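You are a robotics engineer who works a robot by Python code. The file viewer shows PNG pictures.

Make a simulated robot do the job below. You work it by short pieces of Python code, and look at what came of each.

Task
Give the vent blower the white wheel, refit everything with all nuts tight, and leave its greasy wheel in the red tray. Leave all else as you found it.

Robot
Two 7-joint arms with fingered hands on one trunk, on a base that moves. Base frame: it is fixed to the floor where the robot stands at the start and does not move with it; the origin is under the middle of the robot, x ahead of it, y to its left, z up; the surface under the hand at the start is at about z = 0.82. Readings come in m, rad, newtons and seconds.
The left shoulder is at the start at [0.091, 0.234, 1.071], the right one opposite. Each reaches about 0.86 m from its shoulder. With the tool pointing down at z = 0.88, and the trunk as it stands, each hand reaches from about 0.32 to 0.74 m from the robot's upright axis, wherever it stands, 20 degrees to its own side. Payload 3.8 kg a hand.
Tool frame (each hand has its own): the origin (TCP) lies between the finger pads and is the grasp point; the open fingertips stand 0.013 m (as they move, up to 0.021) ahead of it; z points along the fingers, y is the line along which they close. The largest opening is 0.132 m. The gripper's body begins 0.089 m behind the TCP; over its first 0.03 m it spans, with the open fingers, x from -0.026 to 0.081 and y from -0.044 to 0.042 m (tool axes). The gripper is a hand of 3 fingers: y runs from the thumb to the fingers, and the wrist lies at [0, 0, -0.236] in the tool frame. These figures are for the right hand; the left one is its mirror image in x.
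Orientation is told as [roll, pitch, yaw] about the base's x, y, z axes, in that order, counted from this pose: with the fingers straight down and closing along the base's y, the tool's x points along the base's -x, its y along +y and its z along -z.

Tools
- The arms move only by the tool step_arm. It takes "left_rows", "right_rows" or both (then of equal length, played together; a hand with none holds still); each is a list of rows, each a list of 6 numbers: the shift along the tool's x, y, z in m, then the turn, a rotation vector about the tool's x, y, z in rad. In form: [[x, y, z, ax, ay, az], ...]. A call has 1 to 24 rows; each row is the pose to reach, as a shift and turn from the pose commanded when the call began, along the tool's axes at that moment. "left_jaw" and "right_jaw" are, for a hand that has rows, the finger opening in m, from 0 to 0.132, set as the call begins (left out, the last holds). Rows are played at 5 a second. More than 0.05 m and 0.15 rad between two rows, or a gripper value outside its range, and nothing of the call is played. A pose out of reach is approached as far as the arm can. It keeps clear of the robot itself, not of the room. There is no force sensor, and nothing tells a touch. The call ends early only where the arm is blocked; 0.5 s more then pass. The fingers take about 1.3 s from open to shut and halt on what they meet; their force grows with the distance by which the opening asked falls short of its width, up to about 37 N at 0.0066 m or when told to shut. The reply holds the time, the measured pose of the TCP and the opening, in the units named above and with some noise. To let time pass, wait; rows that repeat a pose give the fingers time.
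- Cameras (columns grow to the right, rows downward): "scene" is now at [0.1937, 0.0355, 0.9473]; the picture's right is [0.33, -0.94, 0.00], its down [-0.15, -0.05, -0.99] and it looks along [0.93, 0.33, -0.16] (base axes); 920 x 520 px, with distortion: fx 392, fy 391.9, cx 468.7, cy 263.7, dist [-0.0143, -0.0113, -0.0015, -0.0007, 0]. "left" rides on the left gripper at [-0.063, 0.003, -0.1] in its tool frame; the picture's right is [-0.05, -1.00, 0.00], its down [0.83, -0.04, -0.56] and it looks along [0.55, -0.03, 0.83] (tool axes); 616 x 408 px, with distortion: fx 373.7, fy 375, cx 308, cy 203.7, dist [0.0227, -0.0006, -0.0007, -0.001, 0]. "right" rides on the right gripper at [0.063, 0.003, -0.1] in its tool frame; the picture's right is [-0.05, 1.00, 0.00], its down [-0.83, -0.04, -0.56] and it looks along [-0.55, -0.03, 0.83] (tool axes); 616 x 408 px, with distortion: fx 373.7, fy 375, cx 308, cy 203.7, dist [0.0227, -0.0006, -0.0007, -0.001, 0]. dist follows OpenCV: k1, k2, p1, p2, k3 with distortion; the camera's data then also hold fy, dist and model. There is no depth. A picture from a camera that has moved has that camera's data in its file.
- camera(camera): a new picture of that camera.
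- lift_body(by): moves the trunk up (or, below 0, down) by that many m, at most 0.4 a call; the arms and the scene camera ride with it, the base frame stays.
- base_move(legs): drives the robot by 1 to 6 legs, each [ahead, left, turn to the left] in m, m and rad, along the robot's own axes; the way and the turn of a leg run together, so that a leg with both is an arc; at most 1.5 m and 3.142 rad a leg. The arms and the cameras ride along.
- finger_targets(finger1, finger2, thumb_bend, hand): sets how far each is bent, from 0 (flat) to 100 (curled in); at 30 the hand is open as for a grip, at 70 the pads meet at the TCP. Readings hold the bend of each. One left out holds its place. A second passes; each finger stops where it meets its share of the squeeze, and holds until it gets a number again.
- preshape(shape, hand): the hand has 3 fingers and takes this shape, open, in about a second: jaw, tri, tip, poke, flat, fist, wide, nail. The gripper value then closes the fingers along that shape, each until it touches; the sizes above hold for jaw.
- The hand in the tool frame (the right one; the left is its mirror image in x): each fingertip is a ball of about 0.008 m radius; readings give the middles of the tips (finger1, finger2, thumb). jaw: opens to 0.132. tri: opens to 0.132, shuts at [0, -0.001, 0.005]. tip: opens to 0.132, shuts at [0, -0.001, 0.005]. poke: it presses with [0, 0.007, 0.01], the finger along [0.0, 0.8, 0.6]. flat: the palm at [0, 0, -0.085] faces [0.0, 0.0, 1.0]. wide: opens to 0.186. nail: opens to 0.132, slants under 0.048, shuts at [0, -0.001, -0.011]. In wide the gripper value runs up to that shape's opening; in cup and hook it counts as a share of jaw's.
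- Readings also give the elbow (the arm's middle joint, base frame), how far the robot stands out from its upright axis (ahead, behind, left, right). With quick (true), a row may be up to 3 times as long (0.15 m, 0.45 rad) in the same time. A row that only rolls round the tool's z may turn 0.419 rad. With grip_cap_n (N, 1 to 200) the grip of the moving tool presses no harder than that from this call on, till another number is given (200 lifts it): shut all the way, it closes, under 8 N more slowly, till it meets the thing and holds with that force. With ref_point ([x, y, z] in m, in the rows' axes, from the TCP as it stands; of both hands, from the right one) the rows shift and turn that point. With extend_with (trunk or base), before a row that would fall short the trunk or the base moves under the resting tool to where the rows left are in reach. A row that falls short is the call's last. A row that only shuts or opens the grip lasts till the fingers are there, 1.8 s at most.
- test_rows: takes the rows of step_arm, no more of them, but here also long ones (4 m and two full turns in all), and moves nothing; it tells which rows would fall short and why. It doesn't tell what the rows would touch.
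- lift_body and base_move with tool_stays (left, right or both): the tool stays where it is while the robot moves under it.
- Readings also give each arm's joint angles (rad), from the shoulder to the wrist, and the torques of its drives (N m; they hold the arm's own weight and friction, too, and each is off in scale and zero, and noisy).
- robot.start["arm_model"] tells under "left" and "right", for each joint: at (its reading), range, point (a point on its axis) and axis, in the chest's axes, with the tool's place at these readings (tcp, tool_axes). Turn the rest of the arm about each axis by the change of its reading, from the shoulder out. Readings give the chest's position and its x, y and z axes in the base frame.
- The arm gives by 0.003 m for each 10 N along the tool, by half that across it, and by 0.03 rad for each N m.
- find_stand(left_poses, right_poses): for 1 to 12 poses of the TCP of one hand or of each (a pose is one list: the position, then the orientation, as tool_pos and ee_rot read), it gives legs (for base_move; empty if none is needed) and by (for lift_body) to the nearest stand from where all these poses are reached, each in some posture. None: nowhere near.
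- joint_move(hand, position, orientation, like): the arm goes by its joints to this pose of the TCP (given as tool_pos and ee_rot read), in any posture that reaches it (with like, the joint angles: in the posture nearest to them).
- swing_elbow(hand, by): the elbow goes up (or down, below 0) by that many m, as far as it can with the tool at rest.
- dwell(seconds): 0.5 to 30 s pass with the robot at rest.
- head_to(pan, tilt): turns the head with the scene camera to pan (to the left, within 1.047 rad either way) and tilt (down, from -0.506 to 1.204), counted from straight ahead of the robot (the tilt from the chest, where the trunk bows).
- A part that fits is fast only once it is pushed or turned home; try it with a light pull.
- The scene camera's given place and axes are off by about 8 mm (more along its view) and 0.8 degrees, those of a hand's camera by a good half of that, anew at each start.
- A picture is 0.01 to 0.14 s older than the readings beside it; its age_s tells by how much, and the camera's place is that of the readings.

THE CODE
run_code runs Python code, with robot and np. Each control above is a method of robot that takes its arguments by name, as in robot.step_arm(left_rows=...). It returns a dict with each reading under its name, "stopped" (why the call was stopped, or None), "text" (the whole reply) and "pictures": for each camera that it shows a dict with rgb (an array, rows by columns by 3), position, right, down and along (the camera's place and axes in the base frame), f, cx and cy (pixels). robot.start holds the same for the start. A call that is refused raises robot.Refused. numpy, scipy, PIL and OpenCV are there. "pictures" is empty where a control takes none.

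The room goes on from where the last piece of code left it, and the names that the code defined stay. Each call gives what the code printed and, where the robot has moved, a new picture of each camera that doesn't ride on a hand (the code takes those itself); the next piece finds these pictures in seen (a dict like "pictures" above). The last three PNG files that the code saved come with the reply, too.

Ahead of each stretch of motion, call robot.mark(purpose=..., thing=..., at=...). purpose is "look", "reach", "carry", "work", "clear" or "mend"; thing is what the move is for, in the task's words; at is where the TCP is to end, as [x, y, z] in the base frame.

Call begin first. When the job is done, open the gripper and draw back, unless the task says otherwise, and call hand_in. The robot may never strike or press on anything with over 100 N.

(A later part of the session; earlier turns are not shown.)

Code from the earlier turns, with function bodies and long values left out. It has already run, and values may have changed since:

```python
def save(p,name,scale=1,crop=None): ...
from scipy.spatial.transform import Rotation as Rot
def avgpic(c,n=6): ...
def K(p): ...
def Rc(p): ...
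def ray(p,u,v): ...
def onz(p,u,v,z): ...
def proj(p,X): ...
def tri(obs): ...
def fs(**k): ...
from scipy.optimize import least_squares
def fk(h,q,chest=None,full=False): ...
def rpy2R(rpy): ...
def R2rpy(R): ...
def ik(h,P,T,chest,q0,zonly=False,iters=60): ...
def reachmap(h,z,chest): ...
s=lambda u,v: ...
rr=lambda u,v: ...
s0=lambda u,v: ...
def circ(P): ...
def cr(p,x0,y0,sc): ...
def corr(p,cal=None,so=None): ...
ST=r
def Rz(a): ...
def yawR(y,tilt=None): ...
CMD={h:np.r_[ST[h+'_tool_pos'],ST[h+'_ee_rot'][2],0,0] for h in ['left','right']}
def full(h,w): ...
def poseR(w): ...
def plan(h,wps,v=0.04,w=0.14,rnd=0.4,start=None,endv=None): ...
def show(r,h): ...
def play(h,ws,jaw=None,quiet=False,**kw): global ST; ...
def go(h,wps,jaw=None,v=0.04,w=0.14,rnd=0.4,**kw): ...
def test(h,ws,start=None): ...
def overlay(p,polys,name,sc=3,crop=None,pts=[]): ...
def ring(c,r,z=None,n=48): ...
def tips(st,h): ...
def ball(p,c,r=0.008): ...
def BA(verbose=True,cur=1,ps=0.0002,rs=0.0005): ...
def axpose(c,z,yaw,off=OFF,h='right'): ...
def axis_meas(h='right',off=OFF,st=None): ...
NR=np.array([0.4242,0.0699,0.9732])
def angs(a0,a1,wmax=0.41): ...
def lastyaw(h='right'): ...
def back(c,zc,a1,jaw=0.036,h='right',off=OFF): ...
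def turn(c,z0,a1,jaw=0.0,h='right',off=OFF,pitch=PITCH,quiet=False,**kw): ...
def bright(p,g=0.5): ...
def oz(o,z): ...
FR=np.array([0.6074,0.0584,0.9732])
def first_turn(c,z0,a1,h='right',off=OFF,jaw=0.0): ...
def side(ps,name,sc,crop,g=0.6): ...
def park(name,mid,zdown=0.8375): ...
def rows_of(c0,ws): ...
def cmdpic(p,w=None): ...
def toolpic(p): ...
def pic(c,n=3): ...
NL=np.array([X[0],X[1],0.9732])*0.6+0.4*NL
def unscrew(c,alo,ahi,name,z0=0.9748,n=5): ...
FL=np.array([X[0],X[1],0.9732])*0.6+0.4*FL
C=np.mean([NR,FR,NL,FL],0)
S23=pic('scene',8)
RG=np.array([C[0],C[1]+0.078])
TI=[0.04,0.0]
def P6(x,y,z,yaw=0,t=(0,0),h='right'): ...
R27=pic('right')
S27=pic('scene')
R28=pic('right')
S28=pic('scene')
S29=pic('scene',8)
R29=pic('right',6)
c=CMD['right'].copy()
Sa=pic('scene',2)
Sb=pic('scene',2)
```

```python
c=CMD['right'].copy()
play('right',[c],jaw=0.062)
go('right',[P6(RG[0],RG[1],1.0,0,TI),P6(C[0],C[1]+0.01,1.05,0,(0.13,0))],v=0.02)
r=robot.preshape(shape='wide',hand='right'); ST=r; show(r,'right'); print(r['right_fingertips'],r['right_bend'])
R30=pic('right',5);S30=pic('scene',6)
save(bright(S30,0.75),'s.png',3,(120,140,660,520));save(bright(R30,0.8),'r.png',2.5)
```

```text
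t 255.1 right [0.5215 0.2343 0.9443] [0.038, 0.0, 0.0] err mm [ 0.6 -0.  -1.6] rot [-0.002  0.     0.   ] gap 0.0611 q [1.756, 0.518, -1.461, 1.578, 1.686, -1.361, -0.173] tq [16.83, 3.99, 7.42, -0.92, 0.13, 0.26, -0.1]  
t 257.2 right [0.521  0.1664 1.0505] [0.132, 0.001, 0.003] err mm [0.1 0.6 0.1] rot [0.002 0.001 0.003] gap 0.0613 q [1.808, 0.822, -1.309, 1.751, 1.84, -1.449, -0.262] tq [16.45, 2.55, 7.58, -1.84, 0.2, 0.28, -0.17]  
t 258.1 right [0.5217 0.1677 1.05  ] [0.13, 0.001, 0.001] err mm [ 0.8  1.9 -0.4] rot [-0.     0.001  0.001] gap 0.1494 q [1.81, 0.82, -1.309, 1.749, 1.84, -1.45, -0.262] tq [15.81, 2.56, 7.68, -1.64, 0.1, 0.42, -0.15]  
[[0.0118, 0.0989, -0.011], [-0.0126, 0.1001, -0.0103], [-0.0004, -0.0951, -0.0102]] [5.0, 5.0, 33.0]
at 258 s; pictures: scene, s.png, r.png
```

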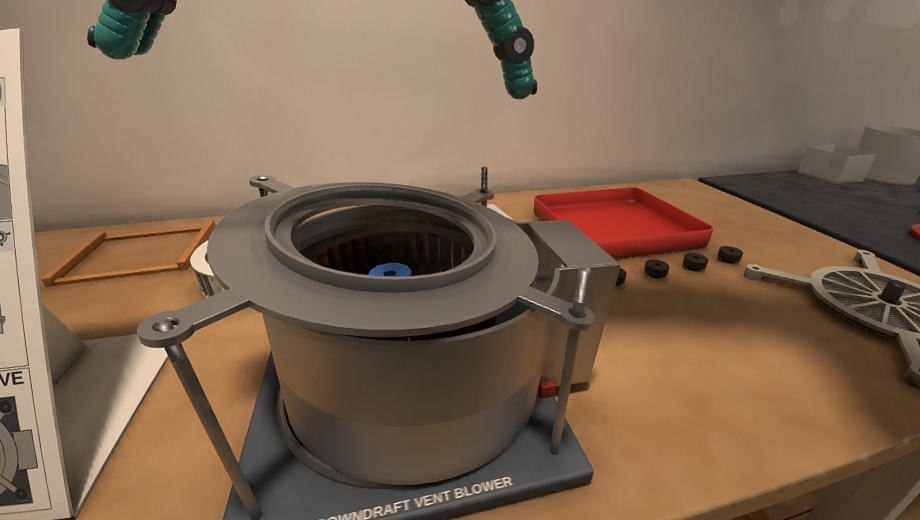

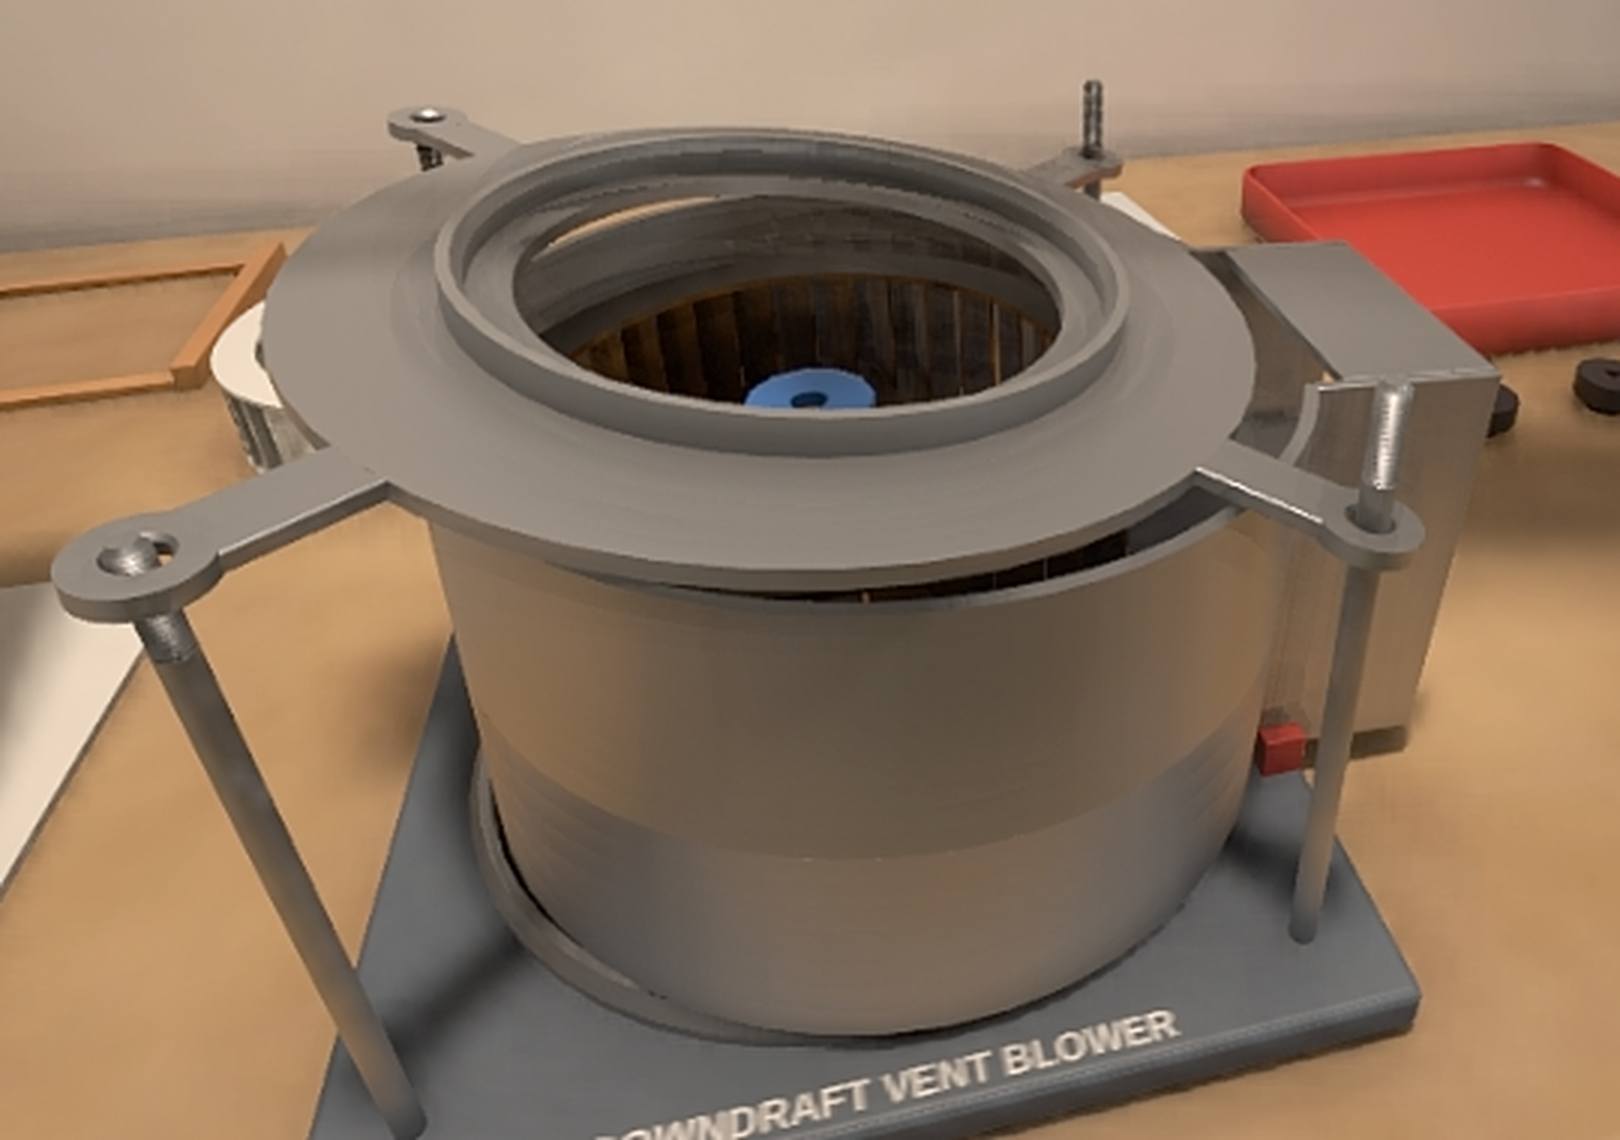

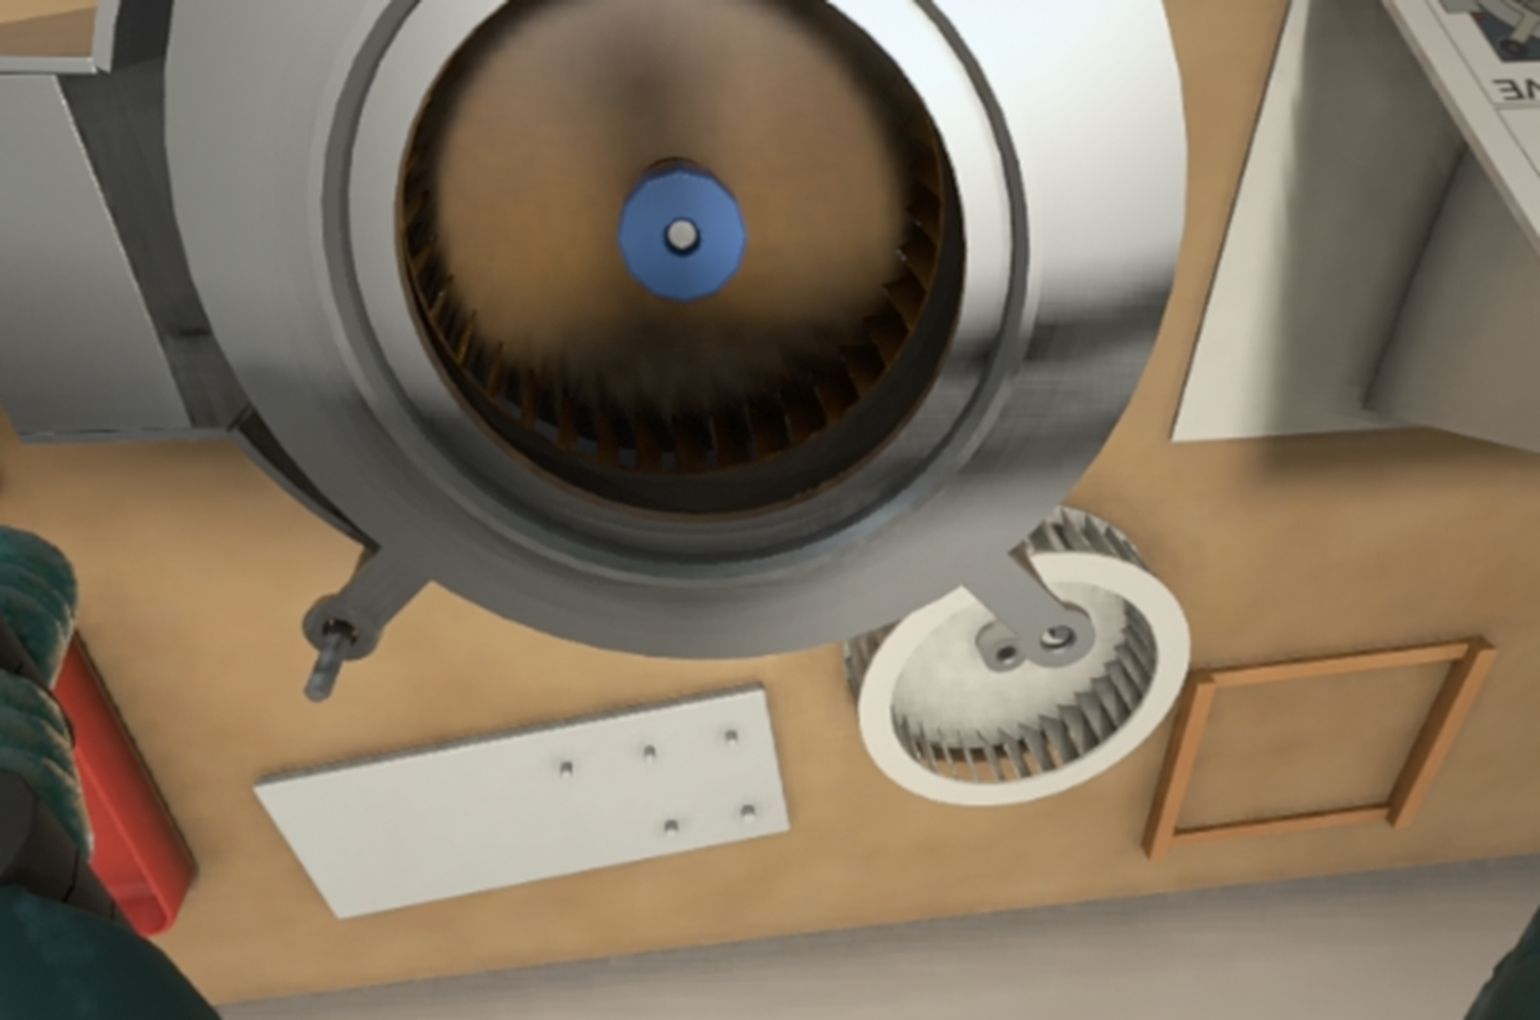

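```python
STUD={'NR':NR,'FR':FR,'NL':NL,'FL':FL}
YB=np.arctan2((FR+FL-NR-NL)[1],(FR+FL-NR-NL)[0]); print('blower yaw',YB,[np.linalg.norm((v-C)[:2]) for v in STUD.values()])
RS=0.1296; a_=RS/np.sqrt(2)
LUG={'NR':(-a_,-a_),'FR':(a_,-a_),'NL':(-a_,a_),'FL':(a_,a_)}
def bodyR(x): return Rot.from_rotvec([x[3],x[4],0]).as_matrix()@Rz(x[5])
def xf(x,P): return np.atleast_2d(P)@bodyR(x).T+x[:3]
def curve_dist(uv,q):
    a=uv; b=np.roll(uv,-1,0); d=b-a; t=np.clip(((q-a)*d).sum(1)/(d*d).sum(1),0,1); pr=a+t[:,None]*d
    k=np.argmin(((pr-q)**2).sum(1)); n=np.array([d[k,1],-d[k,0]])/np.linalg.norm(d[k]); return (q-pr[k])@n
def fitbody(x0,feats,extra=[],fix=[],prior=None):
    # feats: (obs, ('p',x,y,z)) or (obs, ('c',r,z)); r or z may be a string naming an extra parameter
    names=[e[0] for e in extra]; cache={}
    for o,ft in feats: cache[id(o[0])]=corr(o[0])
    def f(v):
        x=v[:6]; g=lambda s: v[6+names.index(s)] if isinstance(s,str) else s; res=[]
        for o,ft in feats:
            q=cache[id(o[0])]
            if ft[0]=='p': res+=list(proj(q,xf(x,[g(s) for s in ft[1:]]))[0]-o[1:])
            else: res.append(curve_dist(proj(q,xf(x,ring([0,0,g(ft[2])],g(ft[1]),n=120))),np.array(o[1:])))
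        res+=[(v[i]-x0[i])*1e5 for i in fix]+list((v[:6]-x0)*1.0)
        return np.array(res)
    sol=least_squares(f,np.r_[x0,[e[1] for e in extra]],x_scale=0.001,loss='soft_l1',f_scale=1.0)
    print('pose',sol.x[:6],dict(zip(names,sol.x[6:].round(4))),'rms %.2f'%np.sqrt((sol.fun**2).mean()),'max %.1f'%np.abs(sol.fun).max())
    return sol.x
s30=cr(S30,120,140,3); r30=cr(cmdpic(R30),0,0,2.5)
F=[(s30(138,553),('p',*LUG['NL'],0)),(s30(1374,519),('p',*LUG['NR'],0)),(s30(428,115),('p',*LUG['FL'],0)),(s30(1092,155),('p',*LUG['FR'],0)),(r30(1057,638),('p',*LUG['FL'],0)),(r30(340,632),('p',*LUG['FR'],0))]
F+=[(s30(*uv),('c','ro',0)) for uv in [(262,330),(1254,360),(760,573),(560,548),(1050,538),(330,195)]]
F+=[(r30(*uv),('c','ro',0)) for uv in [(166,120),(1187,190),(720,658),(1130,410),(215,335)]]
F+=[(r30(*uv),('c','ri',0)) for uv in [(395,215),(967,240),(720,520)]]
F+=[(s30(*uv),('c','rc','hc')) for uv in [(437,270),(1131,290),(820,420),(740,127),(600,385)]]
F+=[(s30(*uv),('c','rc',0)) for uv in [(820,458),(600,427),(1000,433)]]
xr=fitbody(np.array([C[0],C[1],0.96,0.13,0,YB]),F,[('ro',0.1),('ri',0.057),('rc',0.071),('hc',0.0075)])
def ringmodel(x): return [xf(x,ring([0,0,z_],r_)) for r_,z_ in [(0.1,0),(0.057,0),(0.071,0),(0.071,0.0075)]]+[xf(x,ring([*l,0],0.005)) for l in LUG.values()]
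overlay(S30,ringmodel(xr),'s.png',3,(120,140,660,400));overlay(cmdpic(R30),ringmodel(xr),'r.png',2.5)
```

```text
blower yaw -0.06268763419768401 [np.float64(0.12945435899534274), np.float64(0.13020496657312916), np.float64(0.13002353238165162), np.float64(0.12927476050274578)]
pose [ 0.5204  0.1549  0.9613  0.1356 -0.0383 -0.0638] {'ro': np.float64(0.0999), 'ri': np.float64(0.0576), 'rc': np.float64(0.0708), 'hc': np.float64(0.0082)} rms 1.10 max 5.9
at 258 s; pictures: s.png, r.png
```

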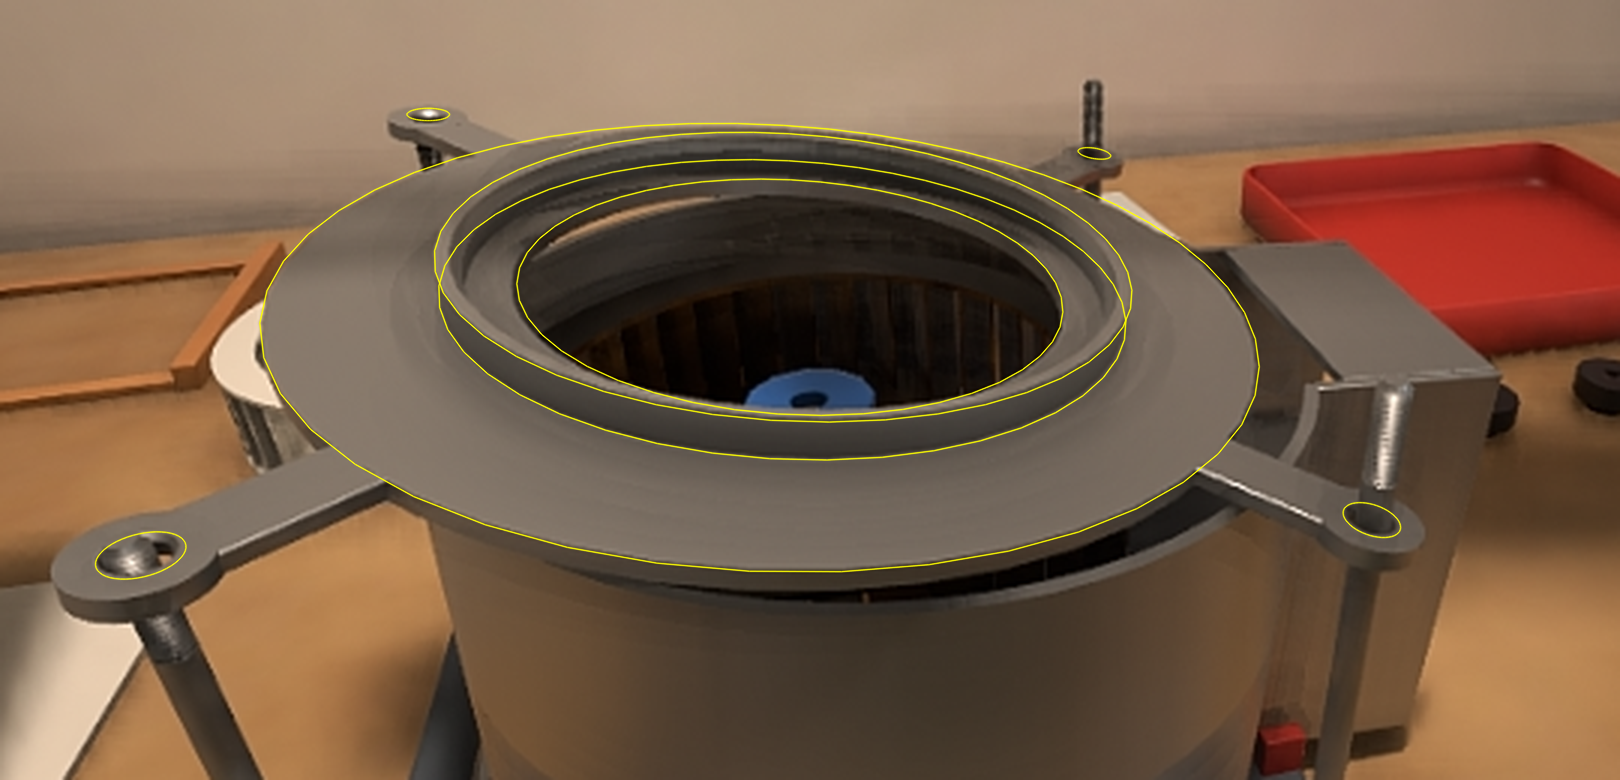

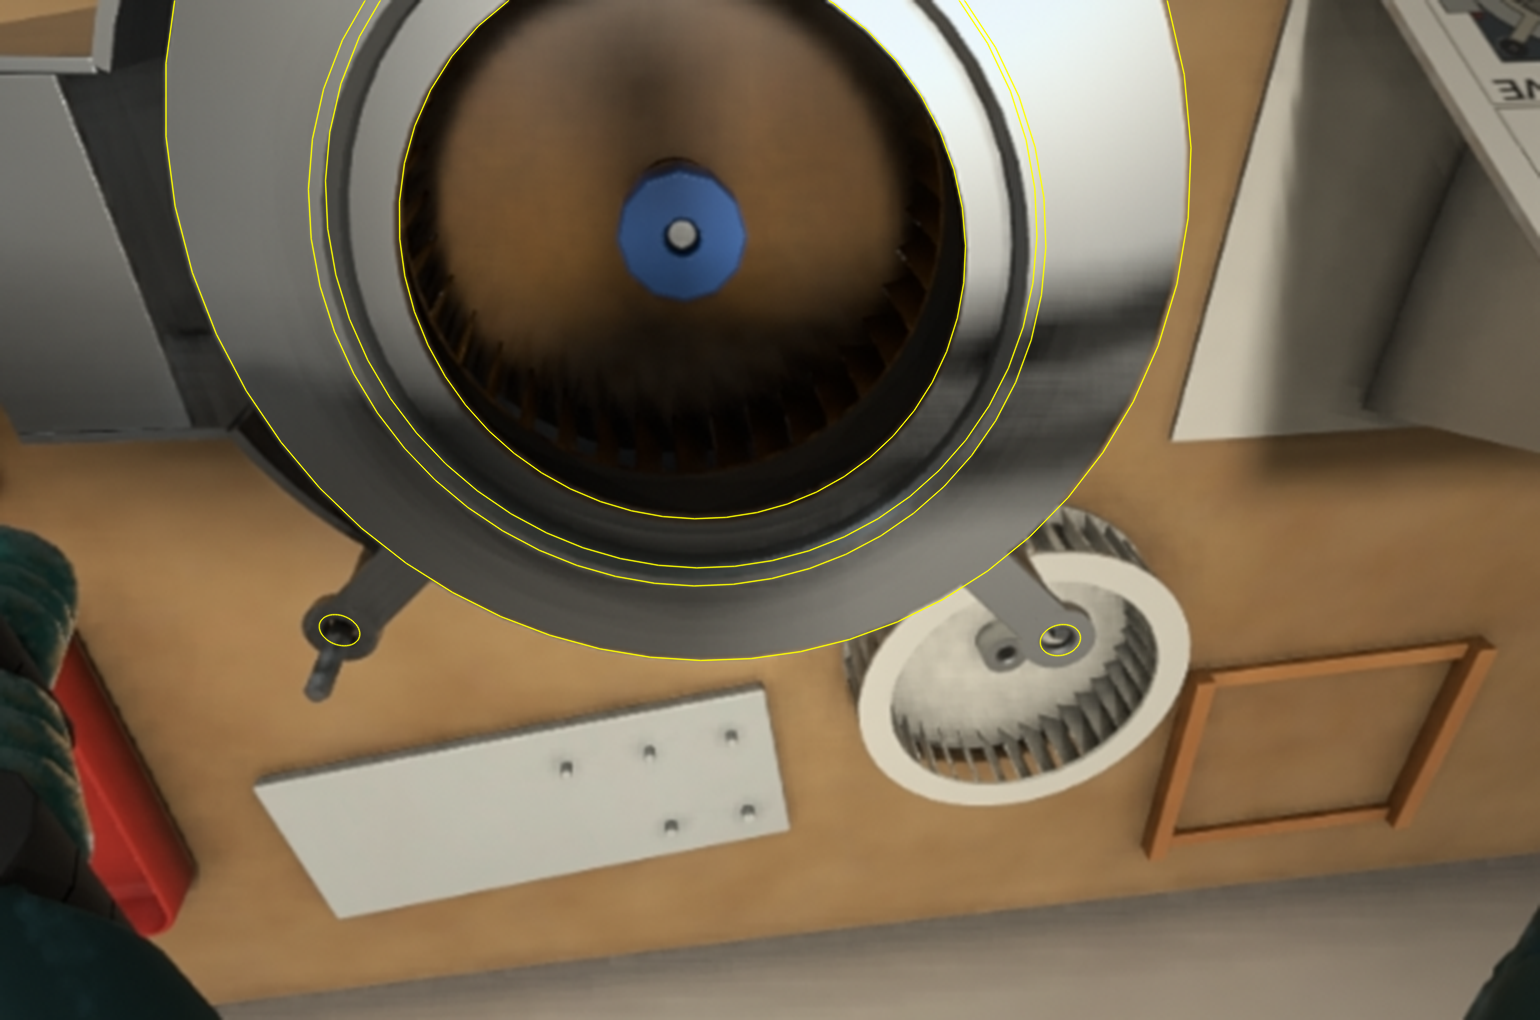

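```python
tR=(xr[3],xr[4]); nR=bodyR(xr)[:,2]
def overring(d,x=xr,dy=0): 
    p=x[:3]+bodyR(x)[:,2]*d+np.array([0,dy,0]); return P6(*p,0,(x[3],x[4]))
robot.mark(purpose='mend',thing='inlet ring',at=list(map(float,xr[:3]+nR*0.01)))
go('right',[overring(0.055)],jaw=0.142,v=0.015); print(ST['right_fingertips'],ST['right_bend'])
go('right',[overring(0.03)],jaw=0.154,v=0.012); print(ST['right_fingertips'],ST['right_bend'])
R31=pic('right',3);S31=pic('scene',4)
overlay(S31,ringmodel(xr)+[ball(S31,t) for t in tips(ST,'right')],'s.png',3,(120,60,660,400))
```

```text
t 259.6 right [0.5196 0.1474 1.0138] [0.134, -0.039, 0.0] err mm [ 1.4 -0.1 -2.4] rot [-0.002 -0.001  0.003] gap 0.1342 q [1.742, 0.876, -1.335, 1.854, 1.742, -1.381, -0.236] tq [15.83, 2.53, 7.1, -1.24, 0.05, 0.38, -0.09]  
[[0.0124, 0.0734, 0.0057], [-0.0119, 0.0729, 0.0046], [-0.0005, -0.0722, 0.0035]] [30.0, 31.0, 27.0]
t 261.0 right [0.5194 0.1526 0.991 ] [0.131, -0.043, 0.0] err mm [ 0.2  1.7 -0.4] rot [-0.005 -0.005  0.002] gap 0.1517 q [1.717, 0.853, -1.375, 1.854, 1.702, -1.335, -0.225] tq [15.36, 3.44, 7.52, -1.18, 0.07, 0.33, -0.09]  
[[0.0116, 0.085, -0.0001], [-0.0125, 0.0854, -0.001], [-0.0002, -0.0863, -0.0017]] [20.0, 20.0, 15.0]
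at 261 s; pictures: scene, s.png
```

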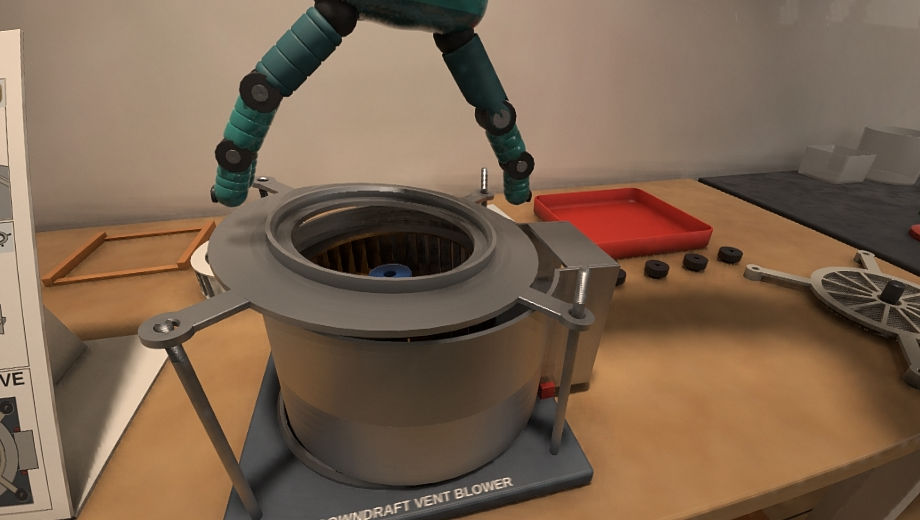

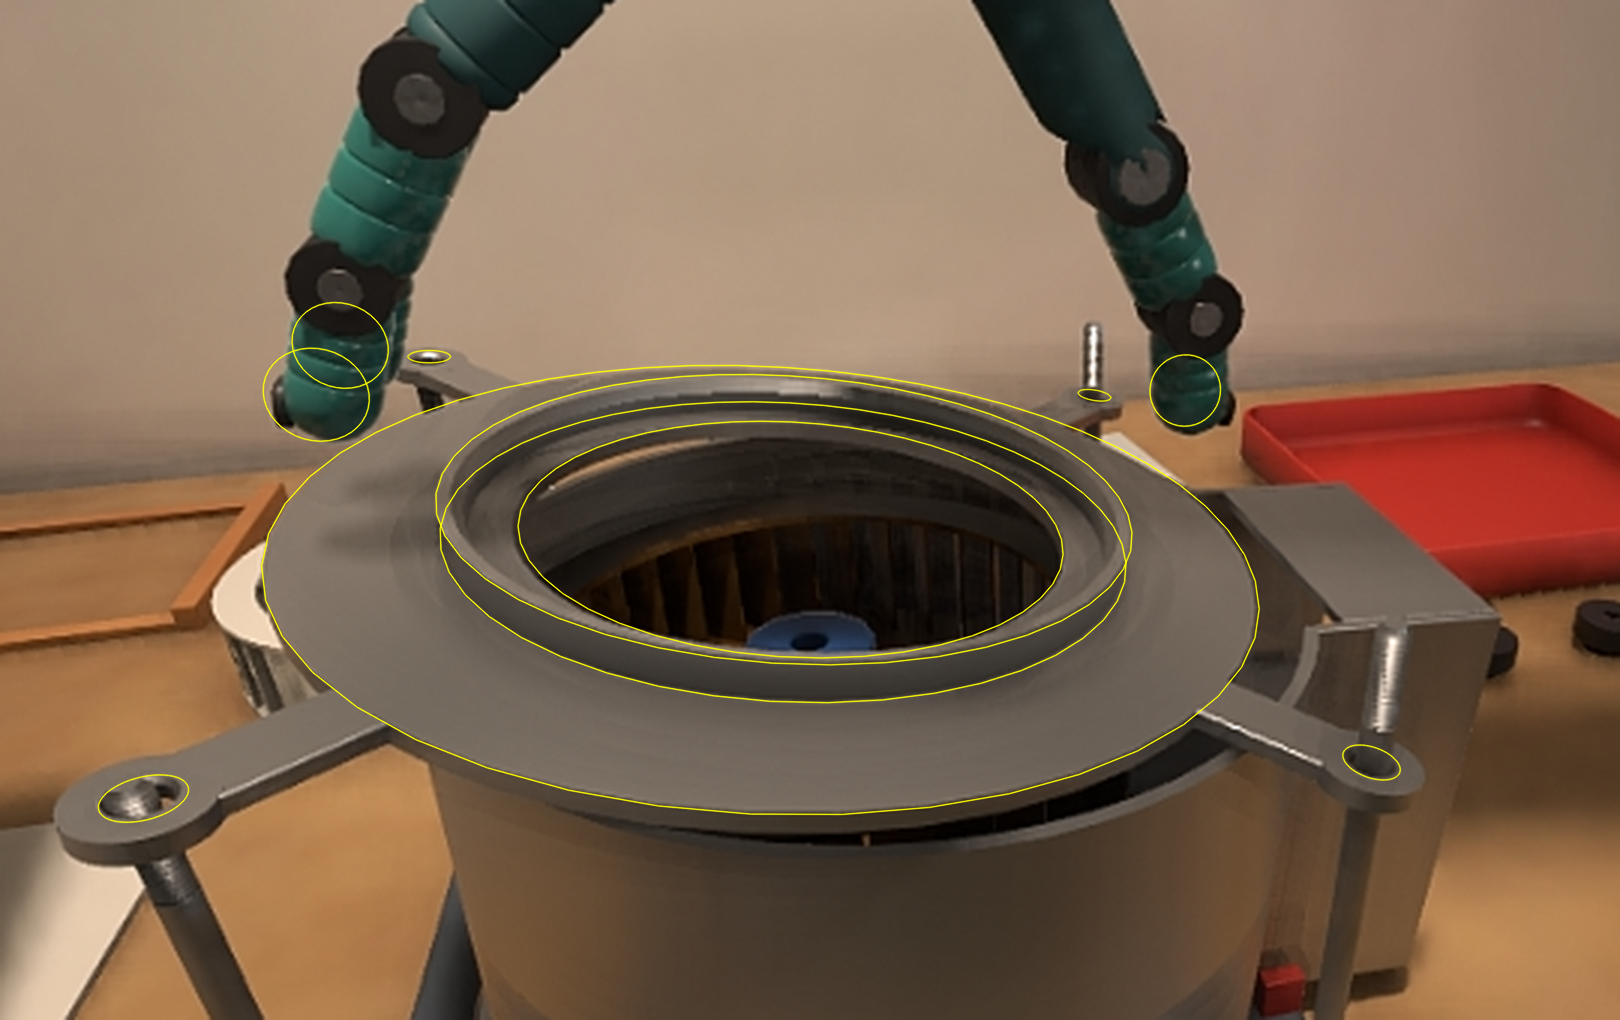

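```python
go('right',[overring(0.0108)],v=0.008); print(ST['right_fingertips'],ST['right_bend'])
S32=pic('scene',3)
c=CMD['right'].copy()
play('right',[c,c,c],jaw=0.125,grip_cap_n=18); print(ST['right_fingertips'],ST['right_bend'])
R33=pic('right',3);S33=pic('scene',4)
overlay(S32,ringmodel(xr)+[ball(S32,t) for t in tips(S32['st'],'right')],'s0.png',3,(120,100,660,380))
overlay(S33,ringmodel(xr)+[ball(S33,t) for t in tips(ST,'right')],'s.png',3,(120,100,660,380))
save(R33,'r.png',2)
```

```text
t 262.2 right [0.5205 0.1536 0.9722] [0.131, -0.043, 0.0] err mm [ 0.6  0.1 -0.2] rot [-0.005 -0.005  0.002] gap 0.1517 q [1.688, 0.836, -1.393, 1.85, 1.663, -1.311, -0.218] tq [15.51, 3.91, 7.56, -1.02, 0.04, 0.44, -0.1]  
[[0.0116, 0.085, -0.0001], [-0.0125, 0.0854, -0.001], [-0.0002, -0.0863, -0.0017]] [20.0, 20.0, 15.0]
t 263.7 right [0.5206 0.1539 0.9742] [0.131, -0.043, 0.002] err mm [0.7 0.4 1.8] rot [-0.005 -0.005  0.004] gap 0.1279 q [1.689, 0.836, -1.391, 1.848, 1.665, -1.312, -0.22] tq [14.31, 2.67, 6.45, -0.71, 0.3, 0.31, -0.08]  
[[0.0117, 0.0749, 0.0035], [-0.012, 0.0749, 0.0038], [-0.0001, -0.0759, 0.0025]] [30.0, 29.0, 31.0]
at 264 s; pictures: scene, s0.png, s.png, r.png
```

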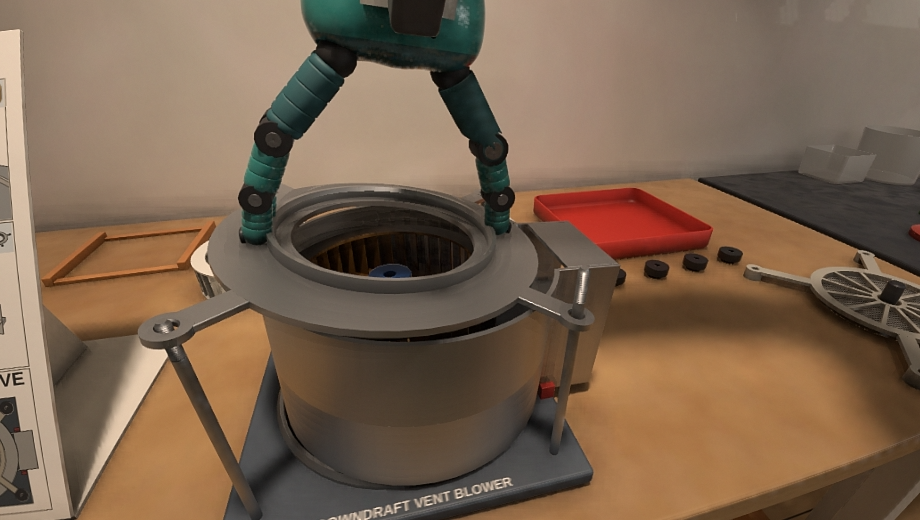

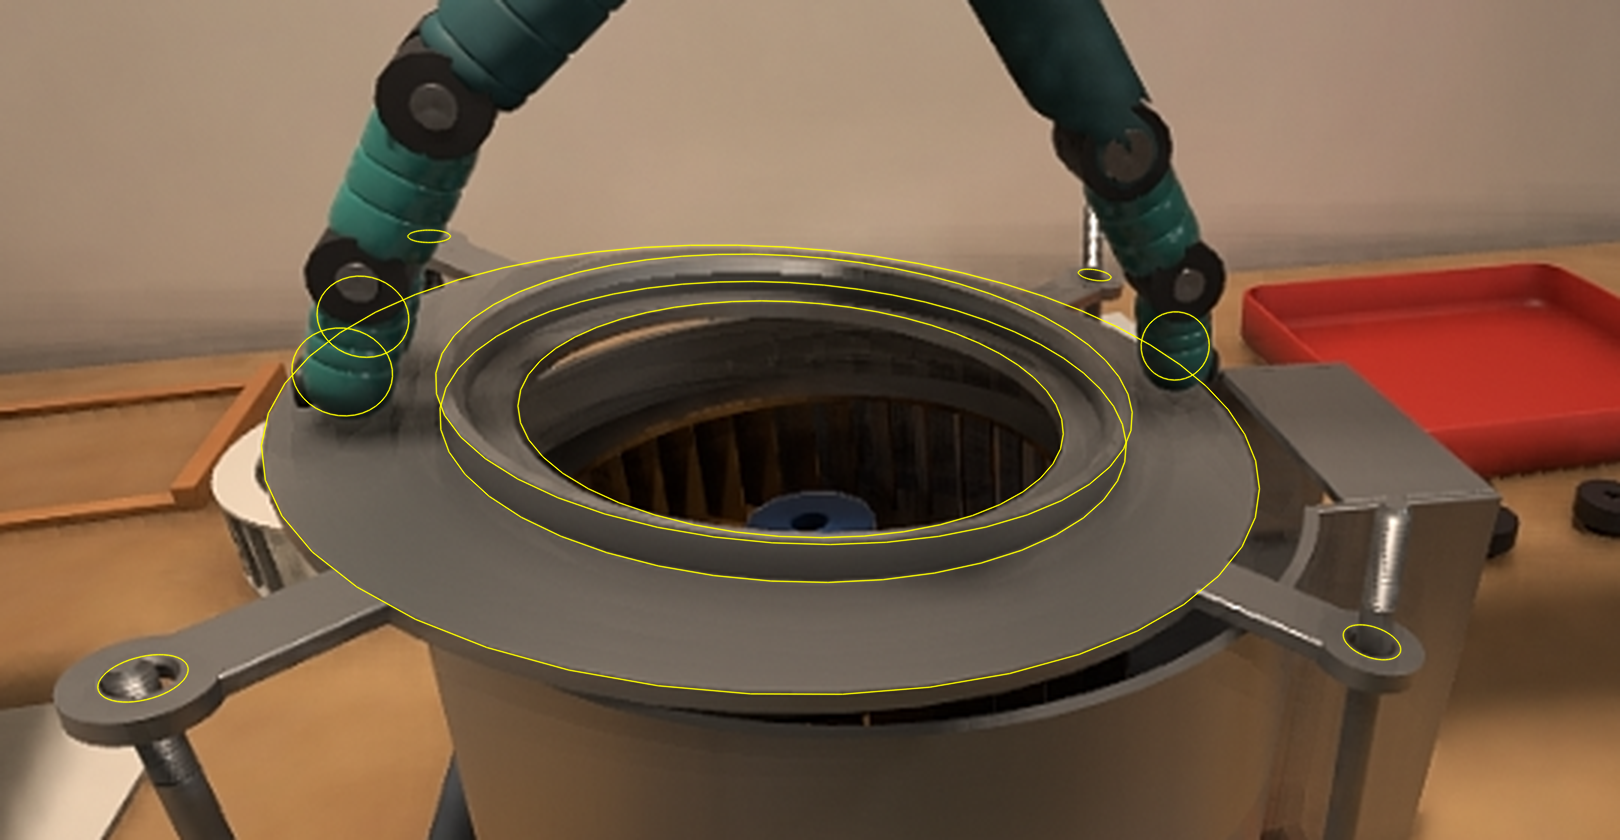

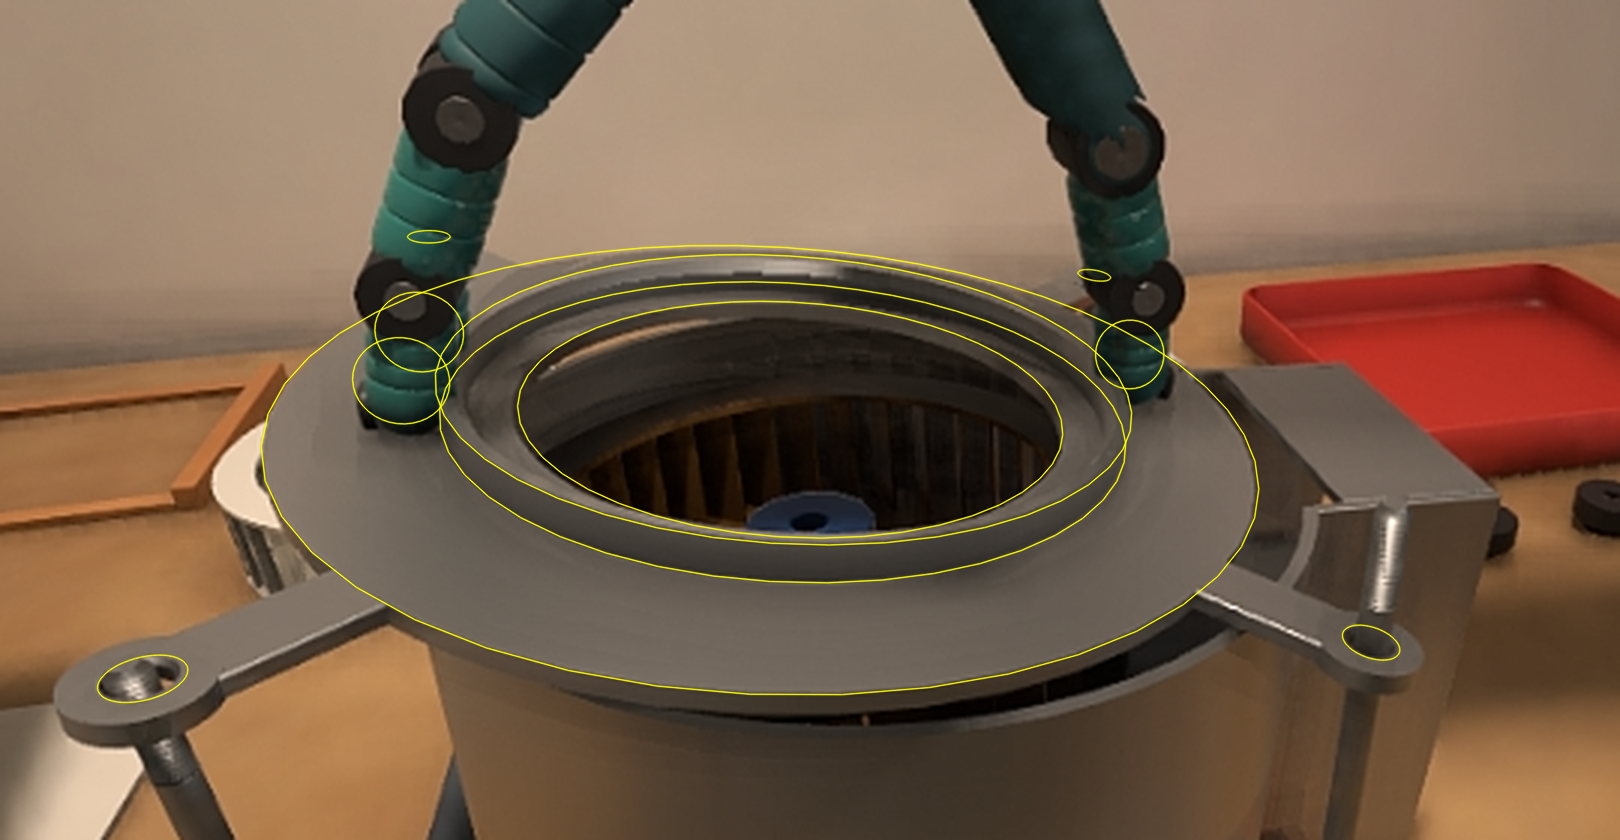

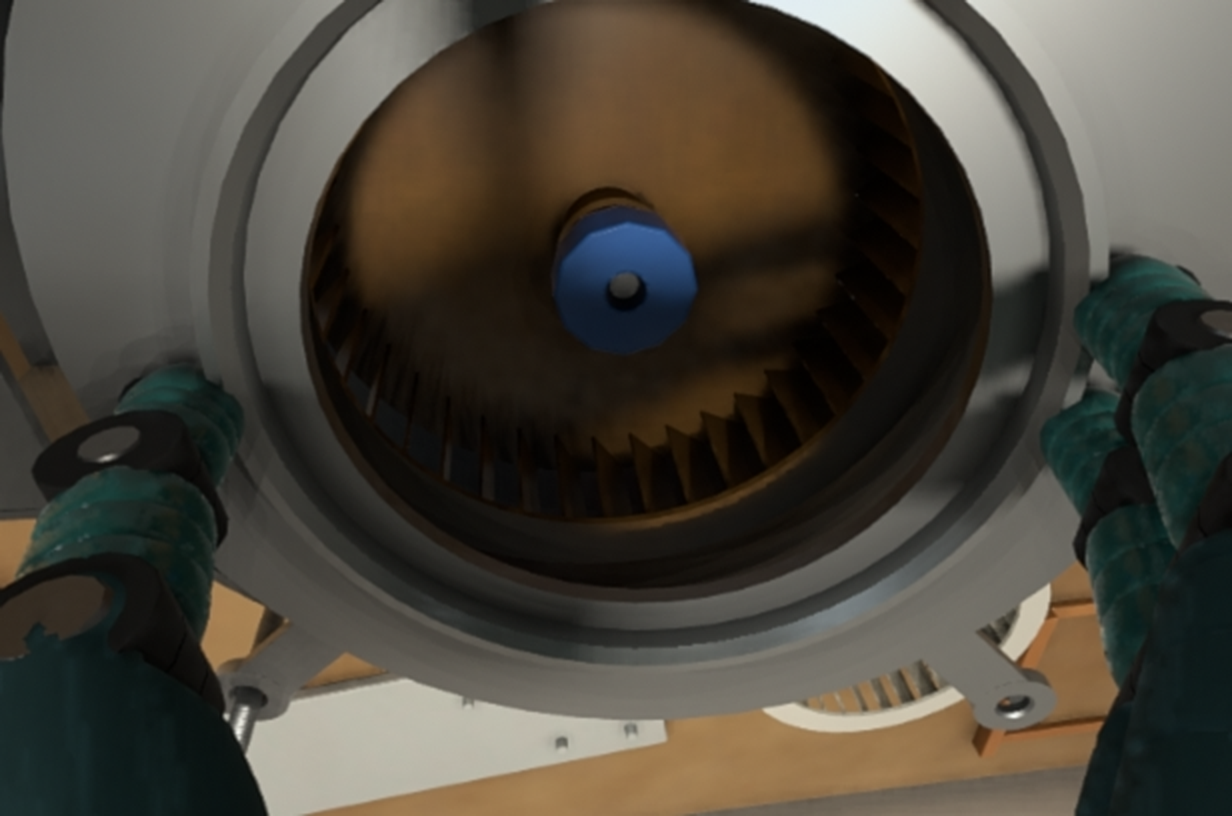

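```python
def rp(s,extra=0):
    x=xr.copy(); x[2]+=0.019*s+extra; x[3:5]*=(1-s); x[:2]+=s*(C[:2]-xr[:2]); return x
play('right',[overring(0.0108,rp(s)) for s in [0.08,0.18,0.3,0.42]]); print(ST['right_fingertips'])
R34=pic('right',3);S34=pic('scene',4)
overlay(S34,ringmodel(rp(0.42)),'s.png',3,(120,100,660,380))
side([R33,R34],'r.png',1.4,(0,0,616,408),0.8)
```

```text
t 265.0 right [0.5193 0.1576 0.9797] [0.088, -0.023, -0.001] err mm [-1.   3.1 -0.7] rot [ 0.009 -0.001  0.   ] gap 0.1222 q [1.721, 0.798, -1.395, 1.806, 1.696, -1.368, -0.216] tq [14.83, 4.82, 6.53, -1.24, -0.1, -0.4, -0.07]  
[[0.0125, 0.0715, 0.0052], [-0.0116, 0.0707, 0.0046], [0.0001, -0.0653, 0.0056]]
at 265 s; pictures: scene, s.png, r.png
```

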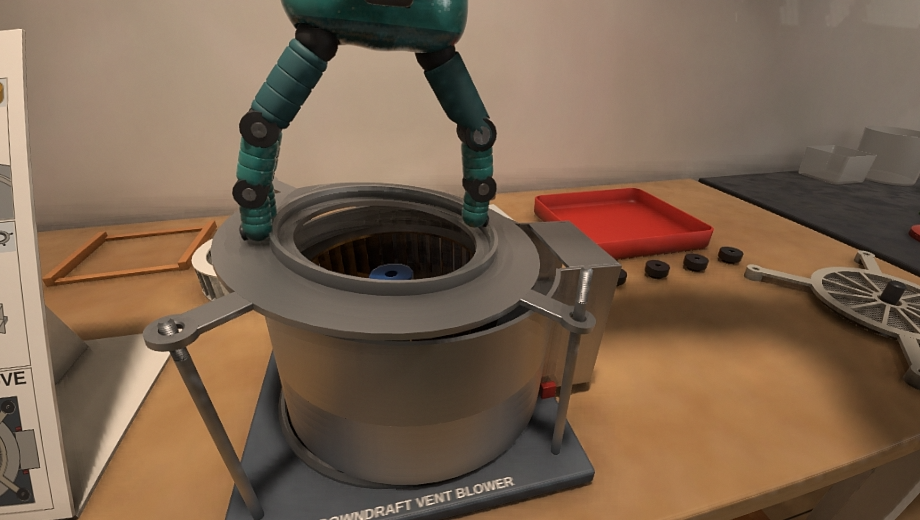

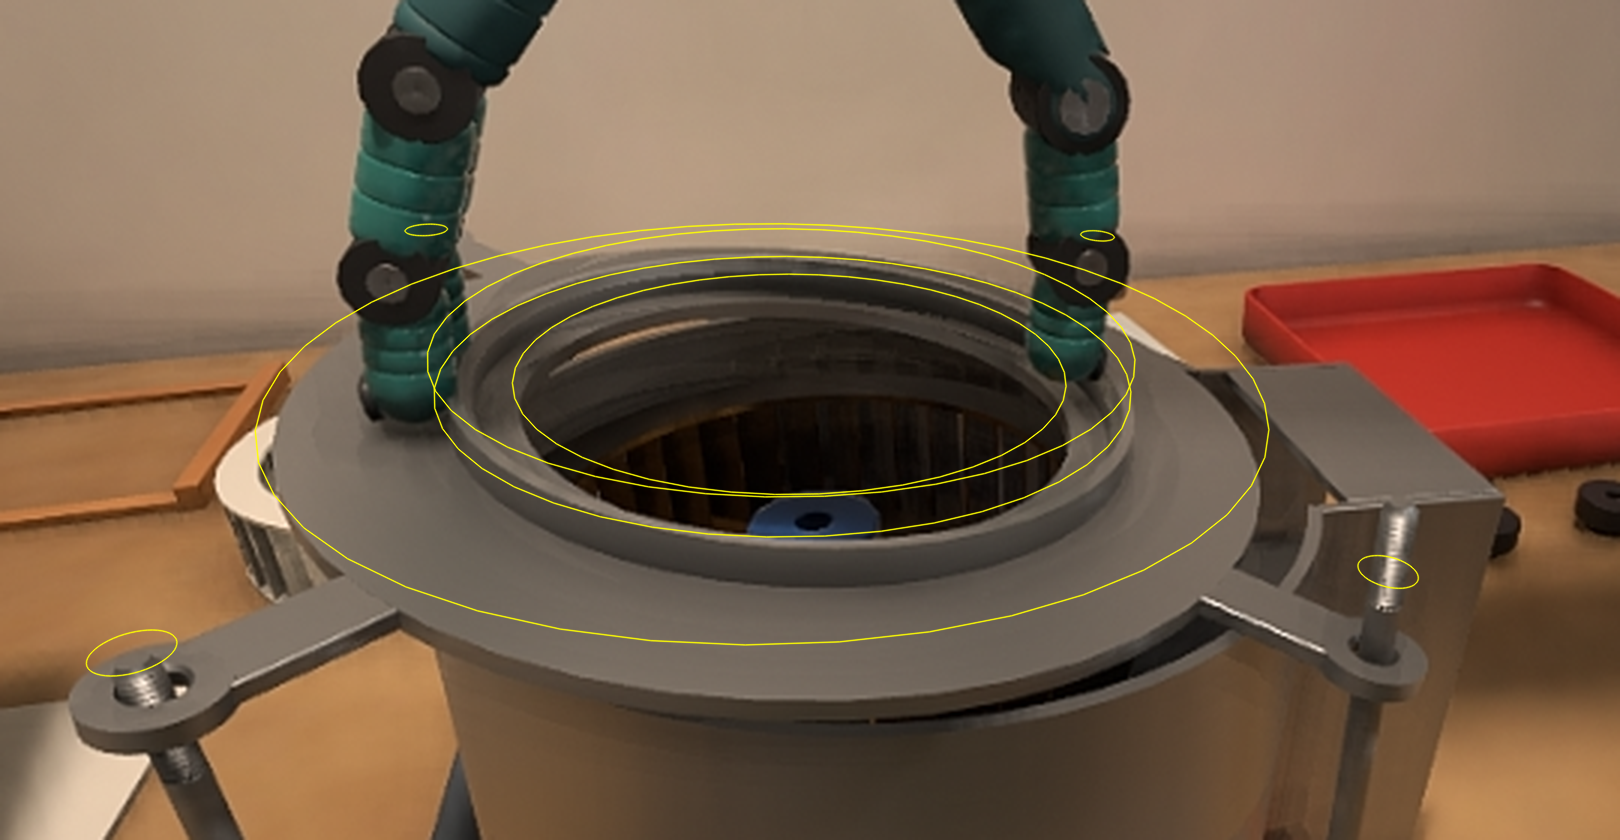

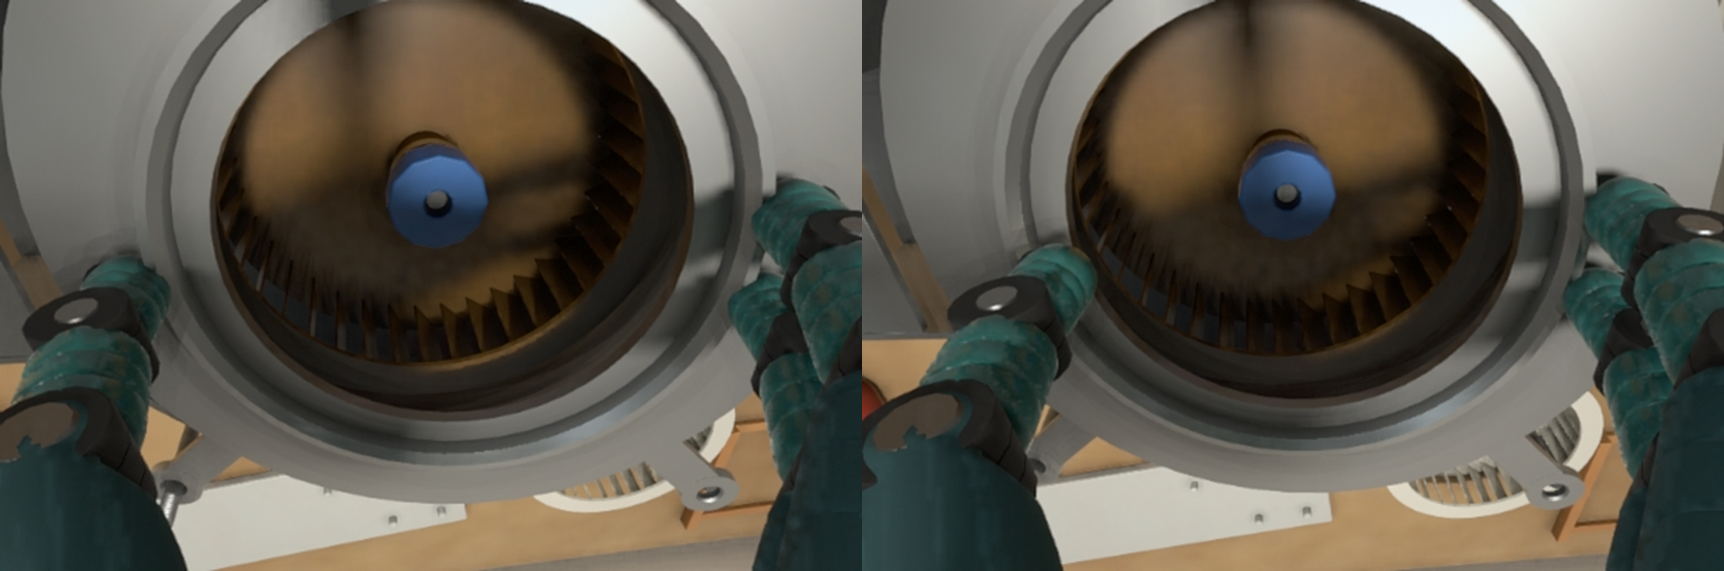

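```python
c=CMD['right'].copy()
play('right',[c],jaw=0.15); print(ST['right_fingertips'])
S35=pic('scene',3)
t0=np.array([0.06,-0.02])
ws=[P6(0.5205,0.1545,z_,0,t0) for z_ in [0.978,0.9755,0.973,0.971]]
play('right',ws); print(ST['right_fingertips'],tips(ST,'right'))
S36=pic('scene',4);R36=pic('right',3)
save(S35,'s0.png',3,(120,100,660,380));save(S36,'s.png',3,(120,100,660,380))
```

```text
t 265.9 right [0.521  0.1551 0.9785] [0.081, -0.022, -0.004] err mm [ 0.7  0.6 -1.9] rot [ 0.002  0.    -0.003] gap 0.1519 q [1.721, 0.799, -1.396, 1.806, 1.696, -1.37, -0.215] tq [16.22, 2.52, 7.58, -1.62, 0.06, 0.35, -0.06]  
[[0.0121, 0.0836, 0.0001], [-0.0119, 0.0825, -0.0002], [0.0, -0.0836, -0.0002]]
t 267.0 right [0.5207 0.1538 0.97  ] [0.065, -0.025, -0.003] err mm [ 0.3 -0.7 -1.4] rot [ 0.005 -0.005 -0.002] gap 0.1522 q [1.714, 0.785, -1.41, 1.803, 1.676, -1.372, -0.206] tq [16.06, 3.81, 7.34, -0.75, 0.09, 0.27, -0.06]  
[[0.0118, 0.083, -0.0006], [-0.0119, 0.0825, -0.0002], [0.0, -0.0836, -0.0002]] [array([0.509 , 0.2366, 0.9757]), array([0.5327, 0.2361, 0.9759]), array([0.5206, 0.0704, 0.9648])]
at 267 s; pictures: scene, s0.png, s.png
```

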